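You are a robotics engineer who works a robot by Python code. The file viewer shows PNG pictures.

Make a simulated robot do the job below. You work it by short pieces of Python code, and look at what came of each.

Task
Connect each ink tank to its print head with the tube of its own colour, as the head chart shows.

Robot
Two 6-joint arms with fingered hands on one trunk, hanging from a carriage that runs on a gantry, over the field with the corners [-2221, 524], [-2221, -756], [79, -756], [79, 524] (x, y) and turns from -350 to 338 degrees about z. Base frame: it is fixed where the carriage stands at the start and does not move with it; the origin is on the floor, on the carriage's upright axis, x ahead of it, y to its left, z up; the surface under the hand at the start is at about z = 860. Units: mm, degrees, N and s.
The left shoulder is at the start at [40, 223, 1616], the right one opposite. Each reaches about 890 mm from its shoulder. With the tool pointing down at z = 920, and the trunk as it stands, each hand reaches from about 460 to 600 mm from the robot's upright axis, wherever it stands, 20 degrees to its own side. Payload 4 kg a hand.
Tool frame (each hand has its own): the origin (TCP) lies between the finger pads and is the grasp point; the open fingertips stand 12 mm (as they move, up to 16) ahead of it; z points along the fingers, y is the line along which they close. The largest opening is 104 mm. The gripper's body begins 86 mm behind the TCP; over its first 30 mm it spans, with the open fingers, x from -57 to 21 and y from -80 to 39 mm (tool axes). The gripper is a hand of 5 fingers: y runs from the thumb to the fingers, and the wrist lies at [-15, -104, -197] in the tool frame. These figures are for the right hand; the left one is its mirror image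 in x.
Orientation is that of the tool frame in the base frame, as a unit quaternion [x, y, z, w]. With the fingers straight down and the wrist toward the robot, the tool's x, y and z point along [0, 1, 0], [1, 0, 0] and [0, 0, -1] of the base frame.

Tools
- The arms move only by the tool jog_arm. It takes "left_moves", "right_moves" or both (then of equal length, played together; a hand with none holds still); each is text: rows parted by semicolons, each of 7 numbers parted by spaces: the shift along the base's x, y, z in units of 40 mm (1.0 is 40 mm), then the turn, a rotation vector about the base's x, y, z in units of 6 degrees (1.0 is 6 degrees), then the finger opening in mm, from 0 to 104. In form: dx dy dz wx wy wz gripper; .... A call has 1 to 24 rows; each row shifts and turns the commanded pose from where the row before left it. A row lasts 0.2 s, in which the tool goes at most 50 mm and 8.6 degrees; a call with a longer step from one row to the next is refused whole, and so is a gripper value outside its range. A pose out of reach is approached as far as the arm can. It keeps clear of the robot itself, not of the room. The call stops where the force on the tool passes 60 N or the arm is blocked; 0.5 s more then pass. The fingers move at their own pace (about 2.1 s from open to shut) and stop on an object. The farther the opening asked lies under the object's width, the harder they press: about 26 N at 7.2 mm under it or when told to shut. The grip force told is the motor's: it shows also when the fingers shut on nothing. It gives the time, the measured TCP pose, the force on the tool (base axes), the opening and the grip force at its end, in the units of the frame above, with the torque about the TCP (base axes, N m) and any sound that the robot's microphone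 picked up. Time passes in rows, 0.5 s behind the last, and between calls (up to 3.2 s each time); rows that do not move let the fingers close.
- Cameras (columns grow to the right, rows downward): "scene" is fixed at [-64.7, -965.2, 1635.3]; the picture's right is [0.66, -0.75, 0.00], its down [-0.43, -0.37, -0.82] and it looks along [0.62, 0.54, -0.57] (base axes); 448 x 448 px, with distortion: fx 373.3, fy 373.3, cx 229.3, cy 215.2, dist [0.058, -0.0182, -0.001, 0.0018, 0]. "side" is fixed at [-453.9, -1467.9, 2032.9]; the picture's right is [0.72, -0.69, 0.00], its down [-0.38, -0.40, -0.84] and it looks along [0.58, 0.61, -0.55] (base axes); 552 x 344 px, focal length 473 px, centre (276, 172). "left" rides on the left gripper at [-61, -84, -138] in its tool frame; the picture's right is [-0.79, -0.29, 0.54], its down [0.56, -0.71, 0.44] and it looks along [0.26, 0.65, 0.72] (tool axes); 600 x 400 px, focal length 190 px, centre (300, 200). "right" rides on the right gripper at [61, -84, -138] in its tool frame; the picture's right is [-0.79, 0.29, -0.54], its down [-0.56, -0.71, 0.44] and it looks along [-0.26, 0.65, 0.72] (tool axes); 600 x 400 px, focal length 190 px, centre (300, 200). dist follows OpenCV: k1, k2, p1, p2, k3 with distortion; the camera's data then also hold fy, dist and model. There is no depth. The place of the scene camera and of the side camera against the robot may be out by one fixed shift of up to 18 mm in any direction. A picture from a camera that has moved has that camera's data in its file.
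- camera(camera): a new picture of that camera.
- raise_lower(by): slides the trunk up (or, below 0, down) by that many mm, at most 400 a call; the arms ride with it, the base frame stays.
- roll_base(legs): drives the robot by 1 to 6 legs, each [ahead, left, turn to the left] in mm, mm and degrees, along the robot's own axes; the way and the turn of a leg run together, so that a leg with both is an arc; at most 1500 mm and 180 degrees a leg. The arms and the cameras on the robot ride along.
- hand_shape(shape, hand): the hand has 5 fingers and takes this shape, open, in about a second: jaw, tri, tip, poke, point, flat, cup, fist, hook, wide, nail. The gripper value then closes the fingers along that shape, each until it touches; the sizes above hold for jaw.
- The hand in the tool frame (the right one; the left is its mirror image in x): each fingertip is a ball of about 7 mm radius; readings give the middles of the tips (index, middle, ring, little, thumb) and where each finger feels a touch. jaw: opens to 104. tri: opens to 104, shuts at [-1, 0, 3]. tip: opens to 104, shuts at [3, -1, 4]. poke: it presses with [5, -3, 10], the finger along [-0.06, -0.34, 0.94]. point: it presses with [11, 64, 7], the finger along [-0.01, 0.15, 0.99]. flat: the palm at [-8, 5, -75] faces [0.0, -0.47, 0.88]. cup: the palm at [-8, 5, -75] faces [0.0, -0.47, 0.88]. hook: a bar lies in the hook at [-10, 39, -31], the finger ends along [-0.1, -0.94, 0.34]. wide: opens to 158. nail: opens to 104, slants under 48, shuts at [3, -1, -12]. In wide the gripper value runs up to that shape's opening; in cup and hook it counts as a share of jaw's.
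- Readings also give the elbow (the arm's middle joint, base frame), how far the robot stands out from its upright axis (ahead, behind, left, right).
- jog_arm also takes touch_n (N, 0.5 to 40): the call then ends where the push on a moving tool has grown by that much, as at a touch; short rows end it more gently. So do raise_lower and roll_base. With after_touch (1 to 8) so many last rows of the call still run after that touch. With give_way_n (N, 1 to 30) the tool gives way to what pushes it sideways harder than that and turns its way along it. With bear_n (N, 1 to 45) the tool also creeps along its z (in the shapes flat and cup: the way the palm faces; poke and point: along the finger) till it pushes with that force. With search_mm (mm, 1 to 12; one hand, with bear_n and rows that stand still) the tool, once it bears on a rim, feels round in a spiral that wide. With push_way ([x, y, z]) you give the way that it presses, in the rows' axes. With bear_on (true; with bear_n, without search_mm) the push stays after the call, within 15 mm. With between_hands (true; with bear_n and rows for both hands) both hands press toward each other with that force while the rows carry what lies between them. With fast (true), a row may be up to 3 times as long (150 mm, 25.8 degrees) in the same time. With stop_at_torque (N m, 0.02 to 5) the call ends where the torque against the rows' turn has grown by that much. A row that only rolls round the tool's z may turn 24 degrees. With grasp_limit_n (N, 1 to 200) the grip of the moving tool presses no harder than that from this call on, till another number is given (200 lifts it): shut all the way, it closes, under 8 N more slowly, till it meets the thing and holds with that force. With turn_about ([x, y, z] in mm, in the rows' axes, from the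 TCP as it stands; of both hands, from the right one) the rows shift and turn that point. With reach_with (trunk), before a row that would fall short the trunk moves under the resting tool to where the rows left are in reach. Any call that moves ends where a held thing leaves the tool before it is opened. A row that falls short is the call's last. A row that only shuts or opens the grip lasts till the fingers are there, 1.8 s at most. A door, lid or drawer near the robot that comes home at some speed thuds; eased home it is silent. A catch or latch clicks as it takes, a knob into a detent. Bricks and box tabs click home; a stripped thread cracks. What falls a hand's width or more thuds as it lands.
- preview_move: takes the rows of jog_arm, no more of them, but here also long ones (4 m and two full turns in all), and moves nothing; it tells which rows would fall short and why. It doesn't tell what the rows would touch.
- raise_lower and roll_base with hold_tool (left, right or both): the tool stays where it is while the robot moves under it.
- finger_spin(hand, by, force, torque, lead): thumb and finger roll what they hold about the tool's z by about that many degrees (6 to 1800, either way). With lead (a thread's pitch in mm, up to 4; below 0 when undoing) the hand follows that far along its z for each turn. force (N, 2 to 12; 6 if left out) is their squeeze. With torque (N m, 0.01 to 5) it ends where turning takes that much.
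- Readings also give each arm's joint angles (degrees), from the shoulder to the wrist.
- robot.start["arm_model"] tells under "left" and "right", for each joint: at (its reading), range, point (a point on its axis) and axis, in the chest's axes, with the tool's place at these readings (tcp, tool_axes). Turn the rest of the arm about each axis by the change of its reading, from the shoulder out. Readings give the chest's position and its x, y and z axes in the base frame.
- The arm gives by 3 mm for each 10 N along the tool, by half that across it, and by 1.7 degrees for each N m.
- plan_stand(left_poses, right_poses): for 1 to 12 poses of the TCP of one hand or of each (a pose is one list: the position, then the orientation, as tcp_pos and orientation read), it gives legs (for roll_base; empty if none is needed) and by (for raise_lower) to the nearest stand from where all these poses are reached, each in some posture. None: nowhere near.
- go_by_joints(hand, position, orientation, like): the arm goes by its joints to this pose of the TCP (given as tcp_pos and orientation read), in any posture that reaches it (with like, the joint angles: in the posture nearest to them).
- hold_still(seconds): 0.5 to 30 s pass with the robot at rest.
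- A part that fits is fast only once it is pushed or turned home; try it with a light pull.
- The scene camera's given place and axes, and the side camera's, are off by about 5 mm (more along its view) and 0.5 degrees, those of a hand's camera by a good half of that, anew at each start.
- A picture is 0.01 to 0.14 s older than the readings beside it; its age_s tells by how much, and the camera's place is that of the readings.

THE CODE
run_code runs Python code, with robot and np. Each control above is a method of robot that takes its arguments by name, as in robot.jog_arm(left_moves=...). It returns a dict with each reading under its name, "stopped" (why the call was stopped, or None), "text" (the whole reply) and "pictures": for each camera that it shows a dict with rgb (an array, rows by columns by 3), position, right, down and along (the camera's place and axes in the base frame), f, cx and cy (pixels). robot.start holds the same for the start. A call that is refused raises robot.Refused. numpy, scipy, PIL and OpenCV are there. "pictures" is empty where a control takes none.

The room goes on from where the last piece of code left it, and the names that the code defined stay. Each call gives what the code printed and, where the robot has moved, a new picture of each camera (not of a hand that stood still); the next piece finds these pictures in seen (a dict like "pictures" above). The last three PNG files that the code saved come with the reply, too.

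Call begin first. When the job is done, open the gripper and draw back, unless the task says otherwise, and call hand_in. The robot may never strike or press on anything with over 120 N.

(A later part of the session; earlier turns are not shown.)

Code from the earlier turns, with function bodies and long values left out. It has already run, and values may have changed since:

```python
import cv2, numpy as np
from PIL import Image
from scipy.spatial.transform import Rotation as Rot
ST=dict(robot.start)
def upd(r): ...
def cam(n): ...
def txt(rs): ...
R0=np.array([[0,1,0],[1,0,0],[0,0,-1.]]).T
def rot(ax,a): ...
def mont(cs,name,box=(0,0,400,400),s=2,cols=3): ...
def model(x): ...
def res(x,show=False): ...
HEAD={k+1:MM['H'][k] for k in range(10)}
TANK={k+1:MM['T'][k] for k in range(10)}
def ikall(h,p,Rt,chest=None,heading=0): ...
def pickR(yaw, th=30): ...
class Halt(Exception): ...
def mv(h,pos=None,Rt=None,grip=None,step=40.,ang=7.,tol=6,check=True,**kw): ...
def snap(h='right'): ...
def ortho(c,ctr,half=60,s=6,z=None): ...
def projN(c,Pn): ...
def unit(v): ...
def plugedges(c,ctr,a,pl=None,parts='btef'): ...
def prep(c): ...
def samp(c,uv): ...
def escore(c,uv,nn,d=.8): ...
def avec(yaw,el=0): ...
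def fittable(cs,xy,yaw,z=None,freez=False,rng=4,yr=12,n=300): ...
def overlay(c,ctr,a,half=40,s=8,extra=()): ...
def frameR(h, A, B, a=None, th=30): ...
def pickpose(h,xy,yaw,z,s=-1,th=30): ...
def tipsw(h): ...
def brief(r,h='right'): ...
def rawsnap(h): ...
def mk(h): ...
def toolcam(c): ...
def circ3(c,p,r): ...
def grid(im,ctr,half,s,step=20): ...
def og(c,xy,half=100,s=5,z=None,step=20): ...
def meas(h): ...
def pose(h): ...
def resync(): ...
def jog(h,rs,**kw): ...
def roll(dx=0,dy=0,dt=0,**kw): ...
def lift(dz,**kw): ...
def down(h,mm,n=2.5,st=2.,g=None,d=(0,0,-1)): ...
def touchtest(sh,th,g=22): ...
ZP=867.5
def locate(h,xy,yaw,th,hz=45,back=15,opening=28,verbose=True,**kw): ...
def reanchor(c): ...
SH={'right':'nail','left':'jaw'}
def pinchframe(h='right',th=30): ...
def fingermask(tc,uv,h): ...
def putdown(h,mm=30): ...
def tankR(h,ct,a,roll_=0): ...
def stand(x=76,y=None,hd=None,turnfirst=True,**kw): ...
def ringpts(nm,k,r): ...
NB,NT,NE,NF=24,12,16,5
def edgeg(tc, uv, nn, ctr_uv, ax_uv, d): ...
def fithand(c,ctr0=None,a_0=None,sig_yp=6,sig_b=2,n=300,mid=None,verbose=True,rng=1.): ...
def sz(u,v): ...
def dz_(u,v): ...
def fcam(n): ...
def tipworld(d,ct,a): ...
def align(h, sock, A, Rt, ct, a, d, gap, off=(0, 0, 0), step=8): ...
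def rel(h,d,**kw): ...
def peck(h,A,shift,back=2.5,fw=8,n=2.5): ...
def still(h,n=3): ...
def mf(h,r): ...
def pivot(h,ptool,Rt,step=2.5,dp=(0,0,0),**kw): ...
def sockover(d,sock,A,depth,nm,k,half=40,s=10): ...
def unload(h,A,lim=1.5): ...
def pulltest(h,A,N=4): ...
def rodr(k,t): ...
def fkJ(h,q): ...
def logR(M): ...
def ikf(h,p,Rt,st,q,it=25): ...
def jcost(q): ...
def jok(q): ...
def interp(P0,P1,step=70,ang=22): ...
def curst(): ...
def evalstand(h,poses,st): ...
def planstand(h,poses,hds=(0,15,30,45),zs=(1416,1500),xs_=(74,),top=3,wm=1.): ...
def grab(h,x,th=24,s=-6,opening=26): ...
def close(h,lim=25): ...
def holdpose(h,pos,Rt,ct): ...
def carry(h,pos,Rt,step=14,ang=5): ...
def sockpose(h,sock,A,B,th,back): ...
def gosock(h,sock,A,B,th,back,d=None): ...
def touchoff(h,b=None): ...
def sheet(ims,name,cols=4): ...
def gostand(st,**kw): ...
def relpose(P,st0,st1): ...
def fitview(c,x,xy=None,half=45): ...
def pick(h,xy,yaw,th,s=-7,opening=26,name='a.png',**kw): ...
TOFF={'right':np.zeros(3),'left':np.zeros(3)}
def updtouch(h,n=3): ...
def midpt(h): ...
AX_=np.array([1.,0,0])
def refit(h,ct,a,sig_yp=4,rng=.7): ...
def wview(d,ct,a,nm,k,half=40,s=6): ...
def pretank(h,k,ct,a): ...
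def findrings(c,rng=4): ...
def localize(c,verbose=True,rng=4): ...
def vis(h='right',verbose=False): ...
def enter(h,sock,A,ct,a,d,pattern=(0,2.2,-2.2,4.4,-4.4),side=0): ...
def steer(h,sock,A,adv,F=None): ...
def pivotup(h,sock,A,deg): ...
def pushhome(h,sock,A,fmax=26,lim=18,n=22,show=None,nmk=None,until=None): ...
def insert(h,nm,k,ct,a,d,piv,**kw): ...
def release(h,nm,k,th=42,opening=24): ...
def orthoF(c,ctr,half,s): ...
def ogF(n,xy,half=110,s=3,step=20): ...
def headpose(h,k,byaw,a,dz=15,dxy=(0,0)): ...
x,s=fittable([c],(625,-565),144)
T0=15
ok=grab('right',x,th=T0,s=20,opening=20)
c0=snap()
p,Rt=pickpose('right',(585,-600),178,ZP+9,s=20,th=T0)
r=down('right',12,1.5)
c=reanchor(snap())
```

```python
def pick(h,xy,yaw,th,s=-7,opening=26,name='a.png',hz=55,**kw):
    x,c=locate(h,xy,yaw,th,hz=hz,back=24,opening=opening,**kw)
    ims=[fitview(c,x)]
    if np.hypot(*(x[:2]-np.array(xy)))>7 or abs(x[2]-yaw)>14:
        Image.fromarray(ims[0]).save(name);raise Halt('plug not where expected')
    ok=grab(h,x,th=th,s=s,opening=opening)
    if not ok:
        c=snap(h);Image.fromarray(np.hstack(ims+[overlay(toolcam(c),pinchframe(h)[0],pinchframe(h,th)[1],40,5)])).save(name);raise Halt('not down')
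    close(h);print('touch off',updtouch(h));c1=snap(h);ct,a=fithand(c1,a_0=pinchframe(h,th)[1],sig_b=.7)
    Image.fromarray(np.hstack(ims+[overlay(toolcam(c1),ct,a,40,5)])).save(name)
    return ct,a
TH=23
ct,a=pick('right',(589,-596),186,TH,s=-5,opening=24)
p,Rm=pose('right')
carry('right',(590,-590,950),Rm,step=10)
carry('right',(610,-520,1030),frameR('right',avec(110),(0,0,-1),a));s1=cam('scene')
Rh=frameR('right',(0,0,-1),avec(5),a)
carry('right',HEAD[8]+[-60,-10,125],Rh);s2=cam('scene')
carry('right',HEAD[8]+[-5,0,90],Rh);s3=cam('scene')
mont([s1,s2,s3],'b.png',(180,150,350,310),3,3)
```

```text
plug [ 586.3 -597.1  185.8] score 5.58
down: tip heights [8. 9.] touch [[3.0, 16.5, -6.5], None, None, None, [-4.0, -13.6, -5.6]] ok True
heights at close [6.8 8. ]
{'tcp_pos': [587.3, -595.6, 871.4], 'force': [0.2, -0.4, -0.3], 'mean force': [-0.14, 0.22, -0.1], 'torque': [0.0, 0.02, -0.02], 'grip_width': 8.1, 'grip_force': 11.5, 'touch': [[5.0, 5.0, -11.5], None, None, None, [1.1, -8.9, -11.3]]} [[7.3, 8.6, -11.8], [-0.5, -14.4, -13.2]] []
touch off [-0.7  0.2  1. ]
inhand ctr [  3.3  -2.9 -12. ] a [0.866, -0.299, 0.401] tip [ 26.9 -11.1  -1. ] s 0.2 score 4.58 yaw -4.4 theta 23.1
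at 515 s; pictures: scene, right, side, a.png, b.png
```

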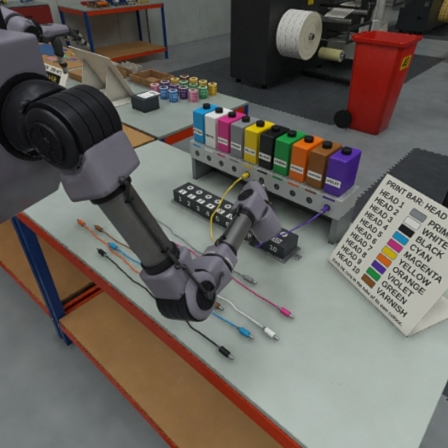

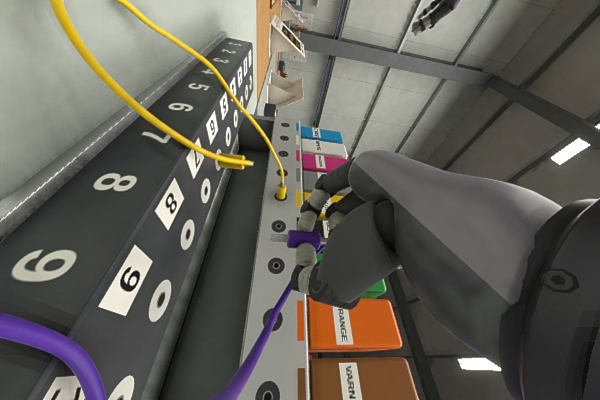

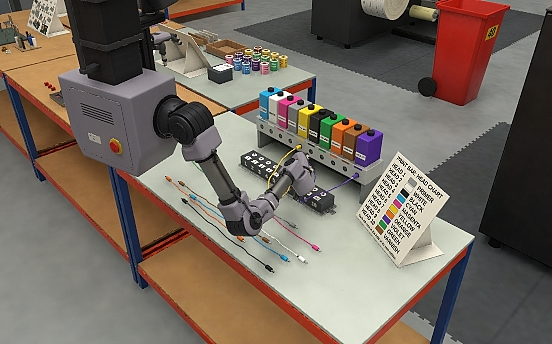

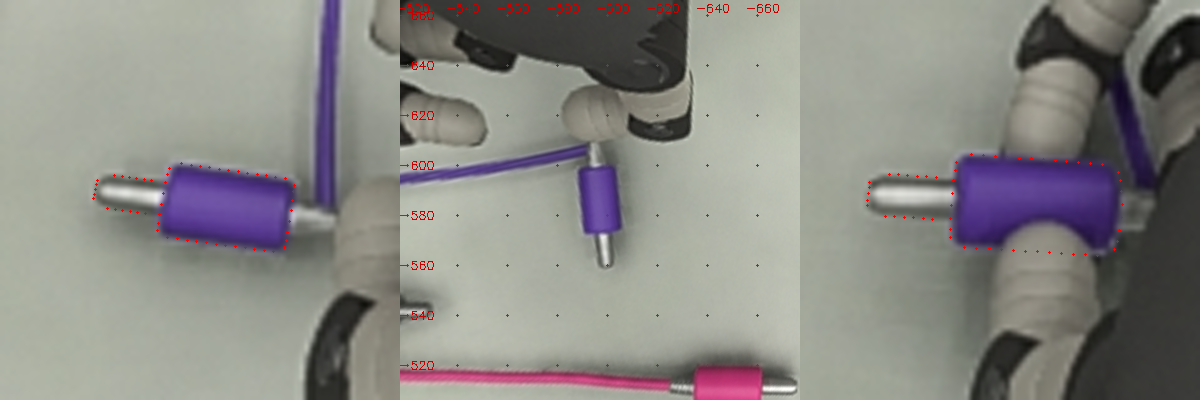

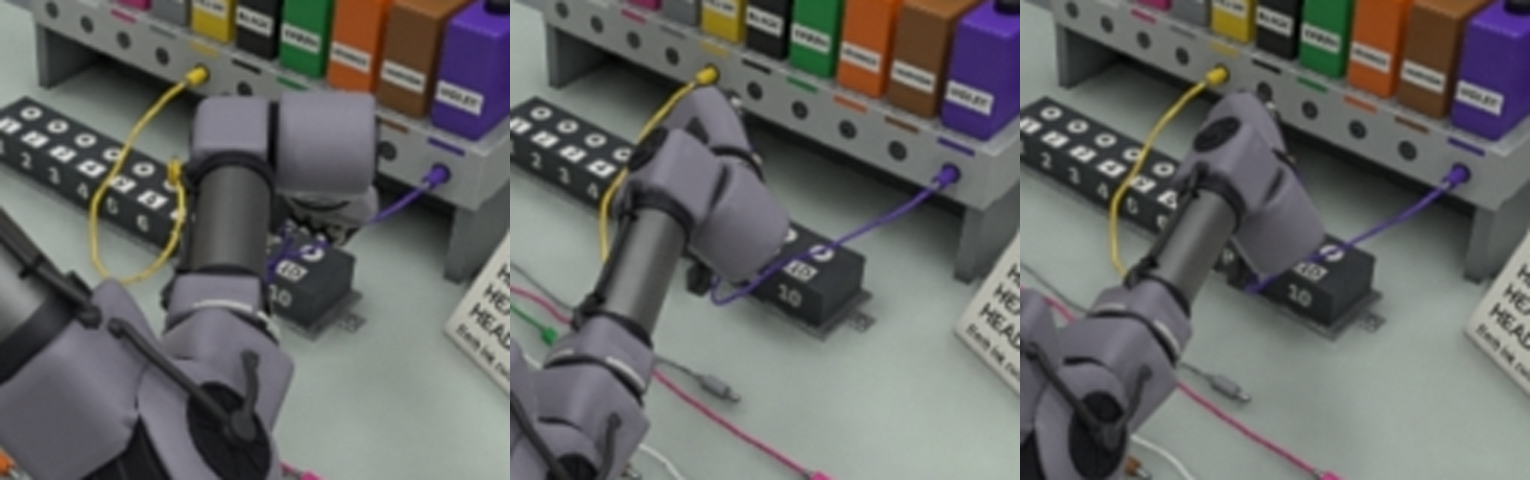

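```python
AZ=np.array([0,0,-1.])
def prehead(h,k,ct,a,byaw):
    print('toff',updtouch(h))
    ct,a,d=refit(h,ct,a,4,.6)
    align(h,HEAD[k],AZ,frameR(h,AZ,avec(byaw),a),ct,a,d,30)
    ct,a,d=refit(h,ct,a,3,.5);i1=wview(d,ct,a,'H',k)
    align(h,HEAD[k],AZ,frameR(h,AZ,avec(byaw),a),ct,a,d,12)
    ct,a,d=refit(h,ct,a,3,.5);t,aw=tipworld(d,ct,a);print('tip-sock',t-HEAD[k],np.round(aw,3).tolist(),'cam',d['position'],ST[h+'_joint angles'],ST[h+'_force'])
    Image.fromarray(np.hstack([i1,wview(d,ct,a,'H',k)])).save('b.png')
    return ct,a,d
def pivotup(h,sock,A,deg):
    F=mf(h,ST)
    if -F@A>2: rel(h,-A*min(3,.5*(-F@A-1)))
    r=jog(h,[[0,0,0,0,0,0,0]]*3,grasp_limit_n=3)
    ft=np.array(ST[h+'_fingertips']);pm=(ft[0]+ft[4])/2+TOFF[h];yq=unit(ft[0]-ft[4]);p,Rm=pose(h);m=1 if h=='right' else -1
    ya=Rm@yq;ya=unit(ya-(ya@A)*A)
    r=pivot(h,pm,Rot.from_rotvec(m*ya*np.radians(deg)).as_matrix()@Rm,step=2.5);print('pivoted; toff',updtouch(h),mf(h,ST))
ct,a,d=prehead('right',8,ct,a,5)
```

```text
toff [-0.7  0.1  1.9]
inhand ctr [  3.1  -2.5 -11.4] a [0.867, -0.294, 0.402] tip [ 26.7 -10.5  -0.5] s -0.4 score 4.10 yaw -4.1 theta 23.2
rings H4 H5 H7 H8 H9 T1 T2 T3 T4 T6 T7 T8  rms 0.06 tcp shift [1.8 1.9 2.7] rot [0.17, -0.2, -0.05]
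inhand ctr [  3.1  -2.7 -11.4] a [0.873, -0.276, 0.403] tip [ 26.9 -10.2  -0.4] s -0.3 score 3.81 yaw -3.0 theta 23.2
rings H7 H8 H9 T1 T2 T4 T8  rms 0.14 tcp shift [1.9 0.9 1.9] rot [0.13, -0.34, -0.26]
inhand ctr [  2.5  -2.7 -11.7] a [0.879, -0.254, 0.404] tip [26.4 -9.7 -0.7] s -0.9 score 3.38 yaw -1.6 theta 23.2
rings T1 T2 T4 T8  rms 0.43 tcp shift [3.2 1.3 2.5] rot [0.02, -0.02, -0.2]
tip-sock [ 1.3  0.2 13.6] [-0.007, 0.022, -1.0] cam [ 587.4 -475.5  933.6] [4.0, 21.3, 0.0, 87.0, 90.6, -30.7, -133.2] [0.3, -0.1, 0.5]
at 518 s; pictures: scene, right, side, b.png
```

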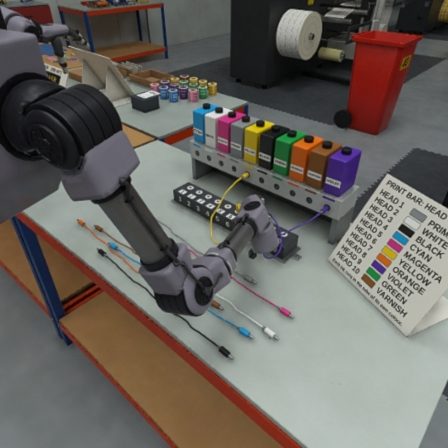

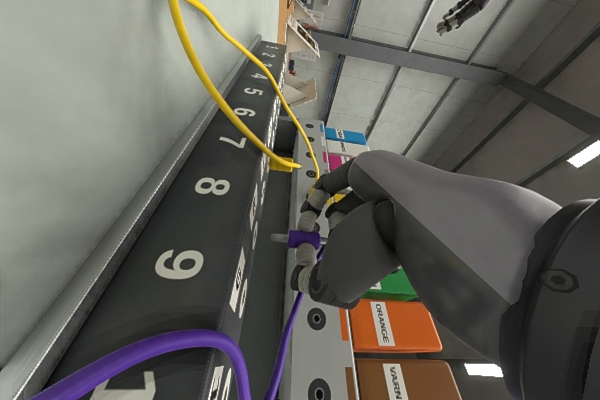

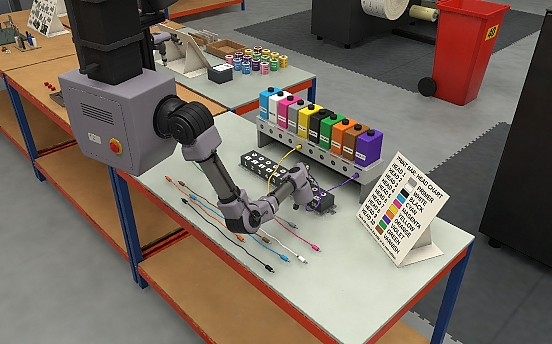

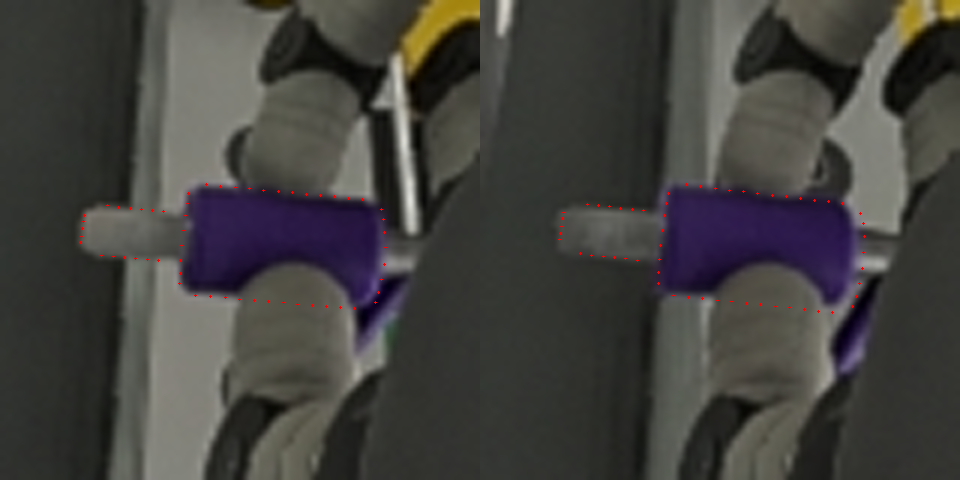

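```python
def edgeg(tc,uv,nn,ctr_uv,ax_uv,d):
    rel_=uv-ctr_uv;s=rel_@ax_uv;perp=rel_-np.outer(s,ax_uv)
    out=np.where(np.arange(len(uv))[:,None]<NB+NT,perp,np.outer(s,ax_uv))
    nn=nn*np.sign((nn*out).sum(1))[:,None]
    o=samp(tc,uv+d*nn);i=samp(tc,uv-d*nn);df=o-i
    g=np.linalg.norm(df,axis=1)
    tip=np.zeros(len(uv),bool);tip[NB:NB+NT]=True;tip[-NF:]=True
    bg=samp(tc,uv+3*nn)[:,0]
    g=np.where(tip,np.where(bg>40,np.maximum(df[:,0],0),np.minimum(np.maximum(-df[:,0],0),18))+.5*np.linalg.norm(df[:,1:],axis=1),g)
    return np.sqrt(g+2)
ct,a,d=refit('right',ct,a,3,.5);print(tipworld(d,ct,a)[0]-HEAD[8]);Image.fromarray(wview(d,ct,a,'H',8)).save('b.png')
home=insert('right','H',8,ct,a,d,19)
```

```text
inhand ctr [  2.6  -2.9 -11.6] a [0.878, -0.255, 0.406] tip [26.6 -9.8 -0.5] s -0.7 score 4.05 yaw -1.8 theta 23.3
rings T1 T2 T4 T8  rms 0.43 tcp shift [3.5 1.3 2.6] rot [0.01, -0.01, -0.16]
[ 1.7  0.1 13.5]
try 0 depth -0.9 [0.1, 0.2, 1.1] True
try 2.2 depth 4.6 [-0.4, 0.6, 1.6] True
1N(0.6) b23.3 e2.3 | 4N(0.8) b23.3 e1.5 | 3N(0.4) b20.9 e1.7 | 4N(1.6) b20.5 e0.3 | 6N(1.3) b19.4 e1.5 -> F [0.9 0.9 6.4] home False
pivoted; toff [-0.1 -0.   3.9] [ 0.  -0.4  2.5]
!! heard: snap
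2N(0.4) b15.2 e0.8 | 5N(1.0) b15.1 e0.7 | 5N(0.3) b14.1 e0.2 | 8N(1.0) b13.6 e0.7 | 10N(0.4) b13.0 e0.7 | 10N(1.1) b12.3 e1.2 -> F [0.8 0.6 9.3] home True
at 540 s; pictures: scene, right, side, b.png, a.png
```

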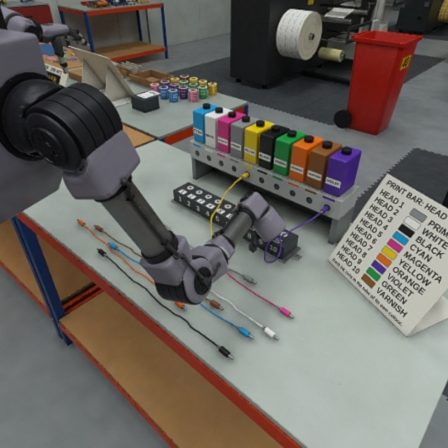

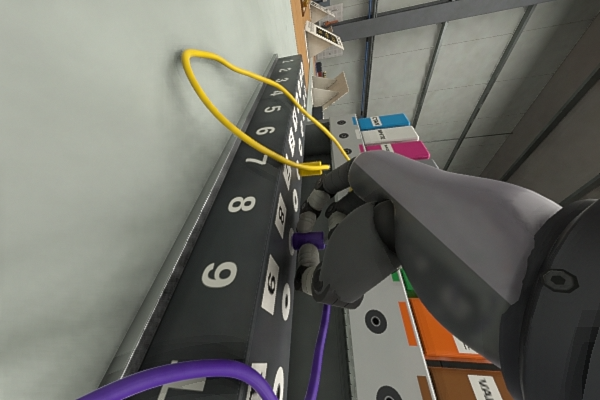

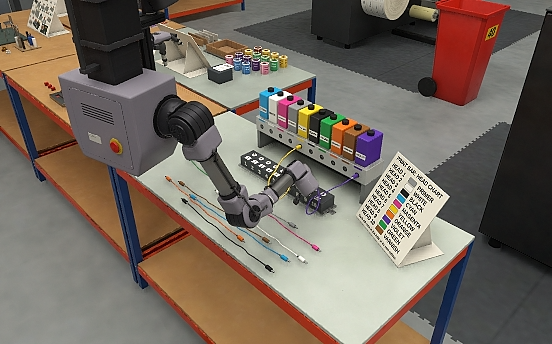

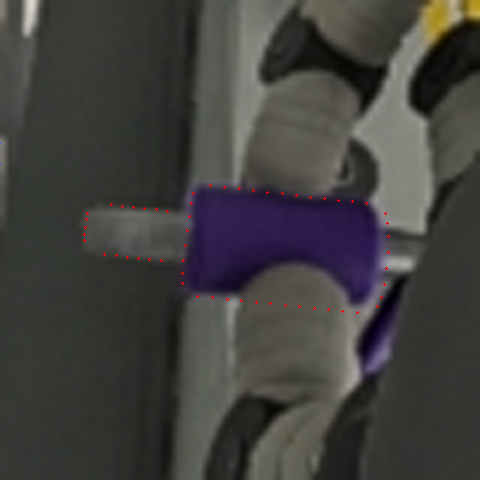

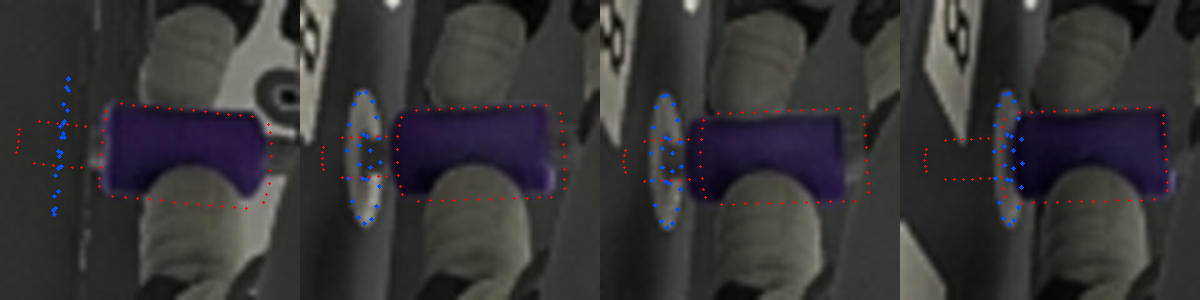

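```python
release('right','H',8)
d,w=vis('right',True)
Image.fromarray(np.hstack([sockover(d,HEAD[8],AZ,14.2,'H',8,26,9),sockover(d,HEAD[6],AZ,14.2,'H',6,26,9),sockover(d,TANK[5],AX_,14.2,'T',5,26,9)])).save('b.png')
```

```text
pull 4.25 after opening [-0.1, -0.7, -0.3] None
[-0.1, 0.0, 0.4] None
rings H2 H3 H4 H5 H7 H9 H10 T1 T2 T3 T6 T8  rms 0.06 tcp shift [0.6 1.2 1.3] rot [-0.01, -0.21, -0.13]
at 548 s; pictures: scene, right, side, a.png, b.png
```

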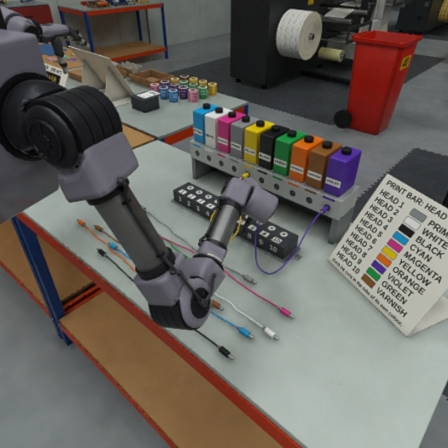

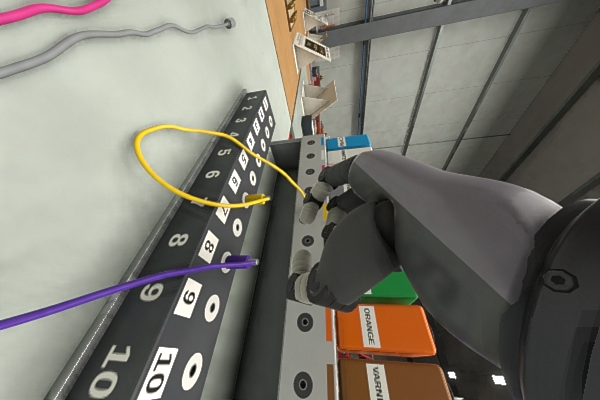

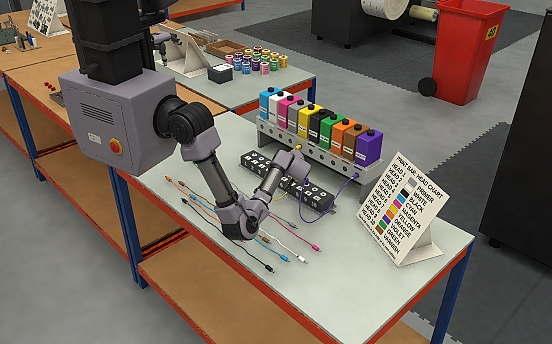

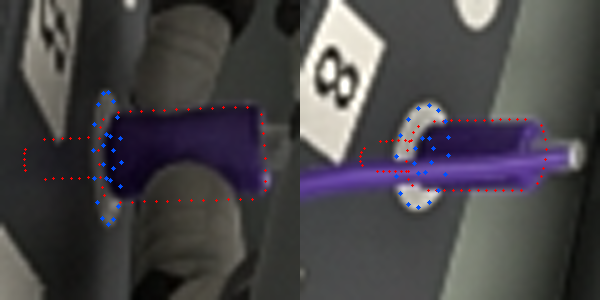

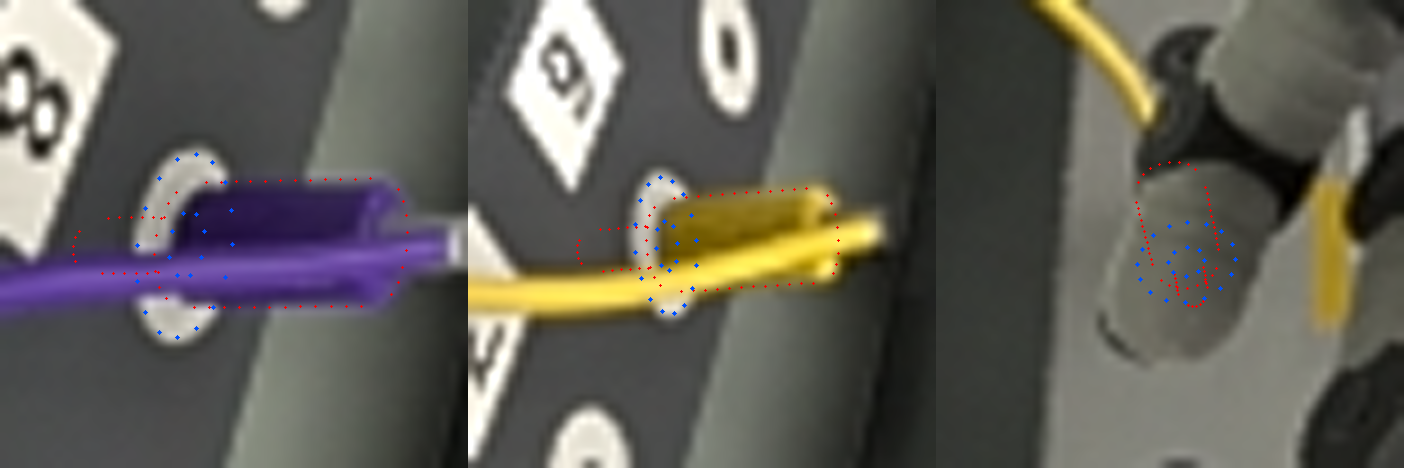

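```python
def tankposes(h,k,th):
    pc=pinchframe(h)[0];Rt=tankR(h,pc,pinchframe(h,th)[1]);m=1 if h=='right' else -1
    return [holdpose(h,TANK[k]+[-150,0,55],Rt,pc),holdpose(h,TANK[k]+[-18,0,0],Rt,pc),holdpose(h,TANK[k]+[-18,0,0],Rt@Rot.from_rotvec(pinchframe(h)[2]*.3*m).as_matrix(),pc)]
def pickposes(h,xy,yaw,th): return [pickpose(h,xy,yaw,ZP+120,s=-24,th=th),pickpose(h,xy,yaw,ZP+55,s=-24,th=th),pickpose(h,xy,yaw,ZP,th=th),pickpose(h,xy,yaw,ZP+100,th=th)]
TH=28;xy,yaw=(565,8),87
mv('right',(620,-420,1080),pickR(90,25))
st=planstand('right',pickposes('right',xy,yaw,TH),hds=(0,10,20),zs=(1416,))
st2=planstand('right',tankposes('right',4,TH-4),hds=(10,20),zs=(1416,))
st3=planstand('right',pickposes('right',xy,yaw,TH)+[pickpose('right',(660,-110),50,1050,th=TH)]+tankposes('right',4,TH-4),hds=(10,20,30),zs=(1416,))
```

```text
0.88 [74.0, 229.0, 10.0, 1416.0] [[-13, 26, 118, 24, -63, 49], [-12, 20, 108, 23, -55, 42], [-10, 13, 98, 20, -49, 35], [-11, 18, 116, 20, -64, 44]]
0.90 [74.0, 229.0, 20.0, 1416.0] [[-34, 49, 122, 17, -44, 81], [-28, 35, 111, 19, -42, 65], [-22, 24, 102, 17, -39, 54], [-28, 36, 120, 17, -50, 69]]
0.92 [74.0, 159.0, 20.0, 1416.0] [[-21, 25, 124, 13, -61, 62], [-20, 19, 113, 12, -52, 56], [-17, 11, 103, 8, -46, 50], [-18, 16, 121, 10, -62, 56]]
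1.16 [74.0, 253.0, 20.0, 1416.0] [[-7, 63, 98, 46, -83, 143], [42, 35, 38, 13, -74, 110], [25, 37, 59, 15, -65, 130]]
1.21 [74.0, 183.0, 20.0, 1416.0] [[2, 49, 103, 33, -97, 142], [37, 29, 51, 10, -81, 117], [24, 30, 66, 8, -70, 135]]
2.12 [74.0, 183.0, 10.0, 1416.0] [[22, 24, 91, 10, -103, 120], [55, 16, 25, -3, -69, 113], [39, 16, 51, -4, -65, 127]]
1.06 [74.0, 216.0, 20.0, 1416.0] [[-31, 44, 123, 18, -48, 77], [-26, 32, 112, 18, -44, 63], [-21, 21, 102, 16, -41, 53], [-26, 33, 120, 16, -52, 67], [-20, 53, 117, 13, -68, 113], [-2, 56, 101, 39, -91, 143], [39, 32, 46, 12, -78, 114], [24, 33, 63, 11, -68, 133]]
1.87 [74.0, 146.0, 20.0, 1416.0] [[-19, 21, 124, 12, -64, 59], [-19, 16, 113, 10, -54, 54], [-16, 9, 102, 7, -46, 49], [-17, 13, 121, 8, -63, 54], [-6, 29, 118, 1, -81, 95], [7, 40, 104, 25, -103, 140], [37, 26, 54, 7, -83, 120], [25, 26, 68, 3, -73, 136]]
3.79 [74.0, 216.0, 10.0, 1416.0] [[-12, 22, 119, 22, -65, 47], [-12, 18, 108, 21, -56, 41], [-9, 11, 98, 18, -49, 35], [-10, 15, 116, 18, -65, 43], [4, 24, 109, 4, -78, 80], [22, 29, 89, 14, -101, 120], [62, 19, 10, -3, -61, 110], [40, 19, 48, -1, -63, 125]]
at 551 s; pictures: scene, right, side
```

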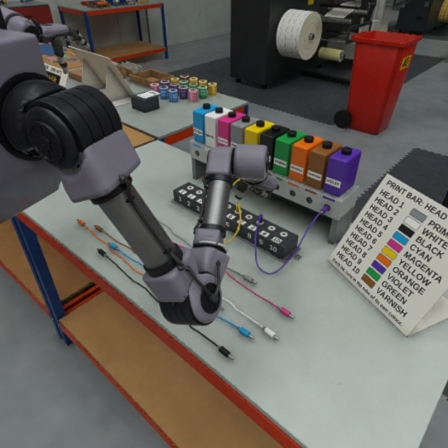

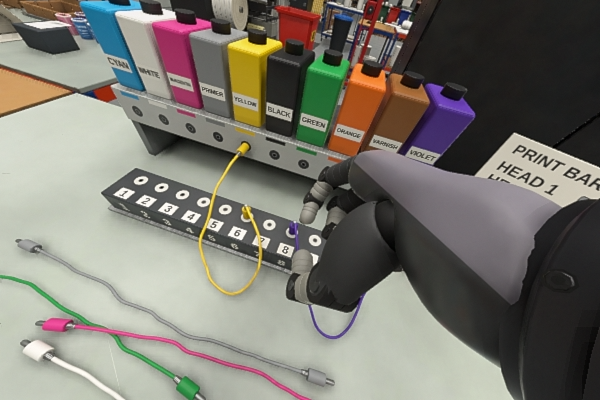

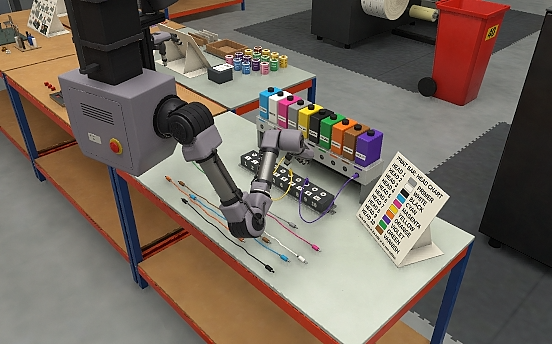

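```python
DTH=-3.5
def pick(h,xy,yaw,th,s=-7,opening=26,name='c.png',hz=55,**kw):
    x,c=locate(h,xy,yaw,th,hz=hz,back=24,opening=opening,**kw)
    ims=[fitview(c,x)]
    if np.hypot(*(x[:2]-np.array(xy)))>7 or abs(x[2]-yaw)>14:
        Image.fromarray(ims[0]).save(name);raise Halt('plug not where expected')
    ok=grab(h,x,th=th,s=s,opening=opening)
    if not ok:
        c=snap(h);Image.fromarray(np.hstack(ims+[overlay(toolcam(c),pinchframe(h)[0],pinchframe(h,th)[1],40,5)])).save(name);raise Halt('not down')
    close(h);to=updtouch(h);print('touch off',to);c1=snap(h);ct,a=fithand(c1,a_0=pinchframe(h,th+DTH)[1],sig_b=.7)
    Image.fromarray(np.hstack(ims+[overlay(toolcam(c1),ct,a,40,5)])).save(name)
    if np.linalg.norm(to)>3.8: raise Halt('shallow grip')
    return ct,a
gostand((74,216,20,1416))
mv('right',*pickpose('right',xy,yaw,ZP+120,s=-24,th=TH))
ct,a=pick('right',xy,yaw,TH)
p,Rm=pose('right');carry('right',(570,0,960),Rm,step=10)
carry('right',(650,-100,1060),frameR('right',avec(50),(0,0,-1),a))
ct,a,d=pretank('right',4,ct,a)
```

```text
plug [566.5   7.3  87.2] score 4.07
down: tip heights [7.1 9. ] touch [[3.1, 21.5, -5.7], None, None, None, None] ok True
heights at close [8.4 8.4]
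{'tcp_pos': [565.3, 2.9, 869.9], 'force': [0.0, 0.3, 0.6], 'mean force': [-0.08, 0.15, -0.6], 'torque': [-0.01, -0.01, -0.03], 'grip_width': 8.2, 'grip_force': 11.5, 'touch': [[5.0, 3.3, -12.3], None, None, None, [0.7, -9.6, -12.4]]} [[7.0, 7.8, -12.1], [-1.5, -14.3, -12.8]] []
touch off [-0.6  0.1  0.6]
inhand ctr [  6.4  -4.8 -10.5] a [0.841, -0.34, 0.422] tip [ 29.4 -14.    1. ] s 4.5 score 3.82 yaw -7.0 theta 24.6
toff [-0.6  0.1  0.5]
inhand ctr [  6.8  -4.3 -10.3] a [0.839, -0.342, 0.423] tip [ 29.7 -13.7   1.2] s 4.9 score 3.76 yaw -7.1 theta 24.7
rings H1 H7 H9 H10 T3 T4 T5 T6  rms 0.07 tcp shift [-0.7  1.1  0.2] rot [-0.03, 0.07, 0.02]
inhand ctr [  6.7  -4.1 -10.4] a [0.834, -0.356, 0.422] tip [ 29.4 -13.8   1.1] s 4.7 score 3.98 yaw -8.0 theta 24.7
rings H1 H7 H9 H10  rms 0.03 tcp shift [-1.1  1.8 -0.7] rot [0.18, 0.03, -0.1]
tip-sock [-9.2  1.2 -0.7] [1.0, 0.011, 0.006] cam [ 823.7 -191.4 1150.7] [35.0, 31.8, 0.0, 52.0, 10.2, -84.2, 123.2]
at 578 s; pictures: scene, right, left, side, c.png, a.png
```

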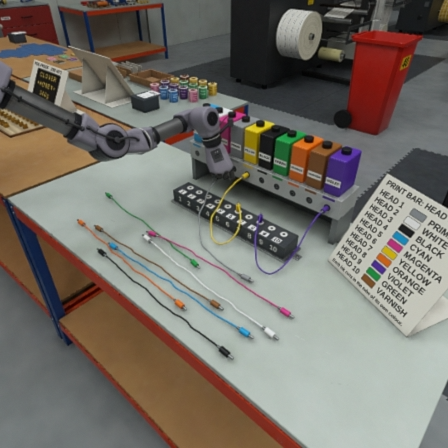

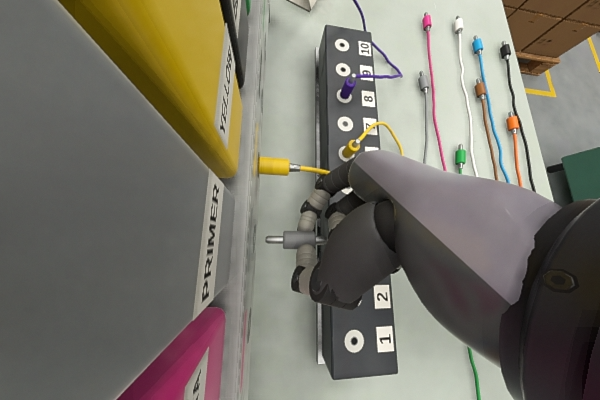

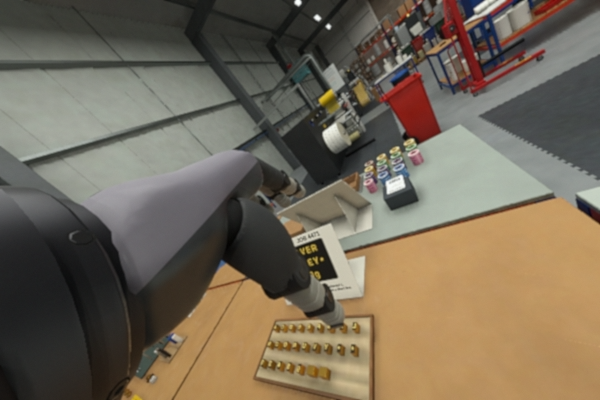

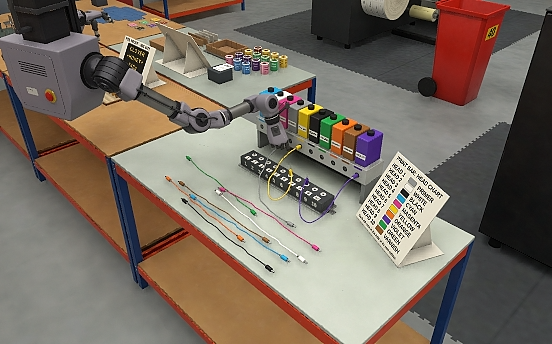

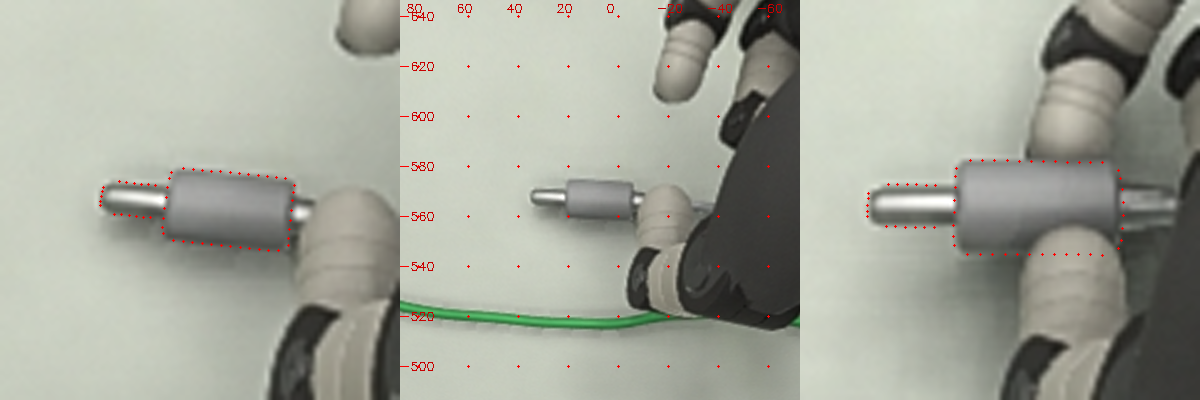

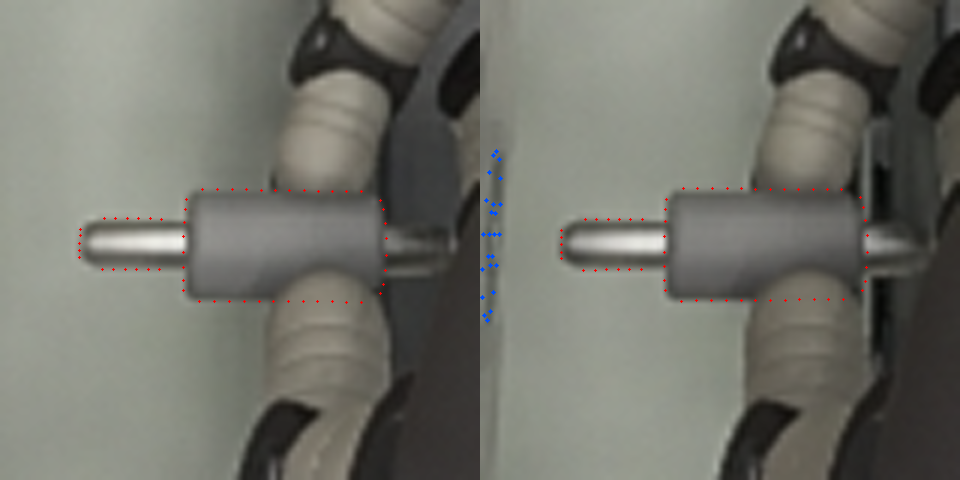

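```python
def release(h,nm,k,th=42,opening=24,name='b.png'):
    sock=(HEAD if nm=='H' else TANK)[k];A=np.array([0,0,-1.]) if nm=='H' else AX_
    rel(h,A*1.2);unload(h,A);F=pulltest(h,A,3.5);d,w=vis(h);i1=sockover(d,sock,A,14.2,nm,k,30,5)
    unload(h,A);jog(h,[[0,0,0,0,0,0,opening]])
    p,Rm=pose(h);b_w=Rm@pinchframe(h,th)[3];b_w=unit(b_w-(b_w@A)*A)
    r=rel(h,-b_w*24-A*(10 if nm=='T' else 16),step=6);print('pull',F@A,'after opening',r[h+'_force'],r.get(h+'_touch'))
    if nm=='T': r=rel(h,(-55,0,55),step=14)
    else: r=rel(h,-b_w*25+[0,0,70],step=14)
    print(r[h+'_force'],r.get(h+'_touch'))
    d,w=vis(h);i2=sockover(d,sock,A,14.2,nm,k,30,5);Image.fromarray(np.hstack([i1,i2])).save(name)
home=insert('right','T',4,ct,a,d,15)
if home: release('right','T',4)
```

```text
try 0 depth 3.7 [-1.5, -0.4, -0.2] True
2N(0.5) b27.2 e0.6 | 4N(0.5) b27.4 e0.6 | 3N(0.3) b23.6 e0.7 | 5N(0.0) b23.4 e0.8 -> F [-4.7 -0.   0. ] home False
pivoted; toff [-0.5  0.1  4.2] [-1.9  1.1 -0.3]
!! heard: snap
2N(0.6) b19.1 e0.5 | 4N(1.6) b17.9 e2.2 | 5N(1.4) b17.3 e1.9 | 7N(1.9) b17.5 e2.2 | 9N(2.1) b16.7 e1.3 | 7N(1.4) b14.5 e0.9 | 10N(1.2) b14.3 e0.6 | 9N(1.4) b11.4 e0.4 | 9N(1.5) b10.0 e0.5 -> F [-9.2  1.1 -0.5] home True
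pull 3.87 after opening [-0.9, -0.2, -0.1] None
[-0.3, 0.9, -1.2] None
at 607 s; pictures: scene, right, side, a.png, b.png
```

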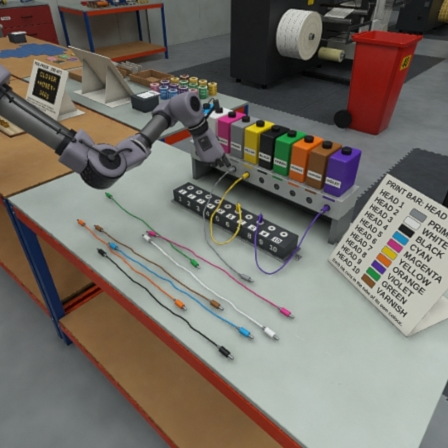

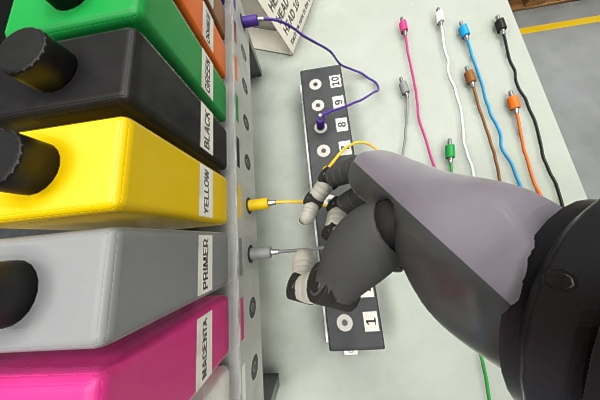

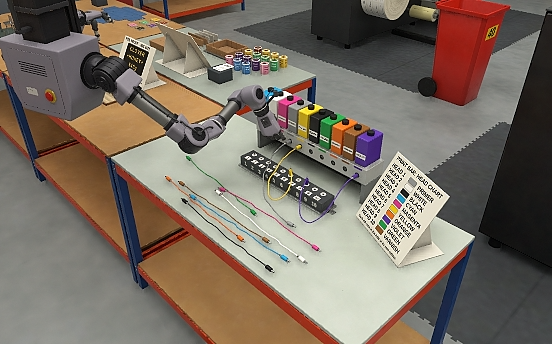

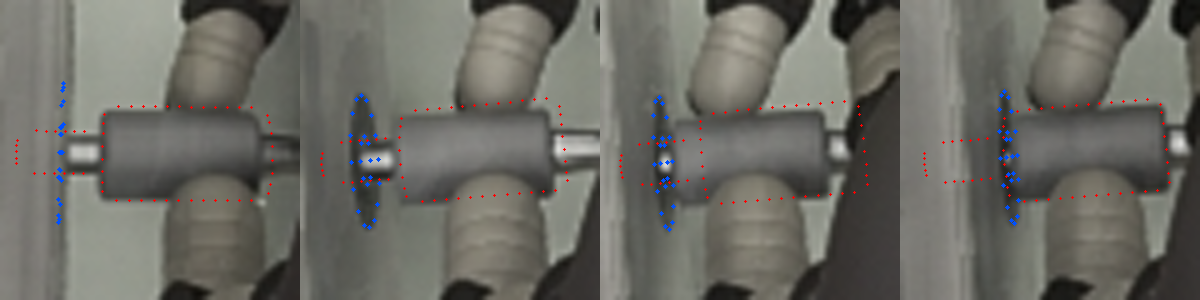

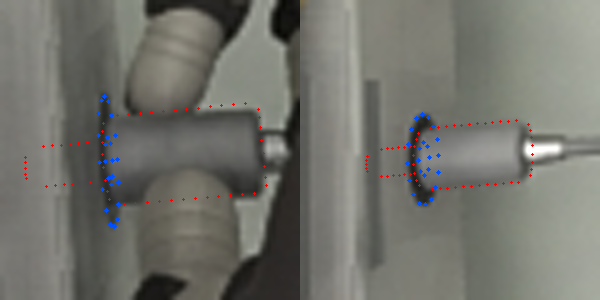

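```python
def parkpose(h,st=None):
    st=st or curst();m=1 if h=='left' else -1;C=rot('z',st[2])
    return np.array([st[0],st[1],st[3]])+C@np.array([625,380*m,-86.]),C@rot('y',-30)@R0
def readypose(h,st=None):
    st=st or curst();m=1 if h=='left' else -1;C=rot('z',st[2])
    return np.array([st[0],st[1],0])+C@np.array([570,320*m,1120.]),C@rot('y',-10)@rot('x',-15*m)@R0
def park(h):
    mv(h,*readypose(h));mv(h,*parkpose(h))
print(readypose('right')[0])
park('right')
gostand((74,-520,-10,1416))
upd(robot.hand_shape(shape='nail',hand='left'));SH['left']='nail';jog('left',[[0,0,0,0,0,0,26]]);print(ST['left_fingertips'])
mv('left',*readypose('left'))
Mr=np.diag([1,-1,1.]);Mx=np.diag([-1,1,1.])
def mirR(Rt): return Mr@Rt@Mx
planL=[((700,-330,1050),R0),((690,-170,1050),R0),((690,-60,1050),R0),((720,-120,1060),mirR(rot('z',-60)@rot('x',25)@R0)),((720,-300,1060),mirR(rot('z',-60)@rot('x',25)@R0)),((650,-250,1060),mirR(frameR('right',(0,0,-1),avec(10),pinchframe('right',50)[1])))]
VL=[]
for p,Rt in planL:
    try: mv('left',p,Rt)
    except Halt as e: print('skip',p,str(e)[:200]);continue
    still('left',1);c=snap('left');VL.append(c);print(len(findrings(c,7)),end=' ')
mont(VL,'a.png',(200,0,600,400),1.2,3)
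```

```text
[ 718.6  107.6 1120. ]
[[-7.8, 18.0, -11.8], [9.6, -4.1, -47.5], [26.3, -6.3, -56.4], [41.8, -9.9, -62.2], [-1.5, -19.7, -12.1]]
9 10 9 6 6 6
at 638 s; pictures: scene, right, left, side, a.png
```

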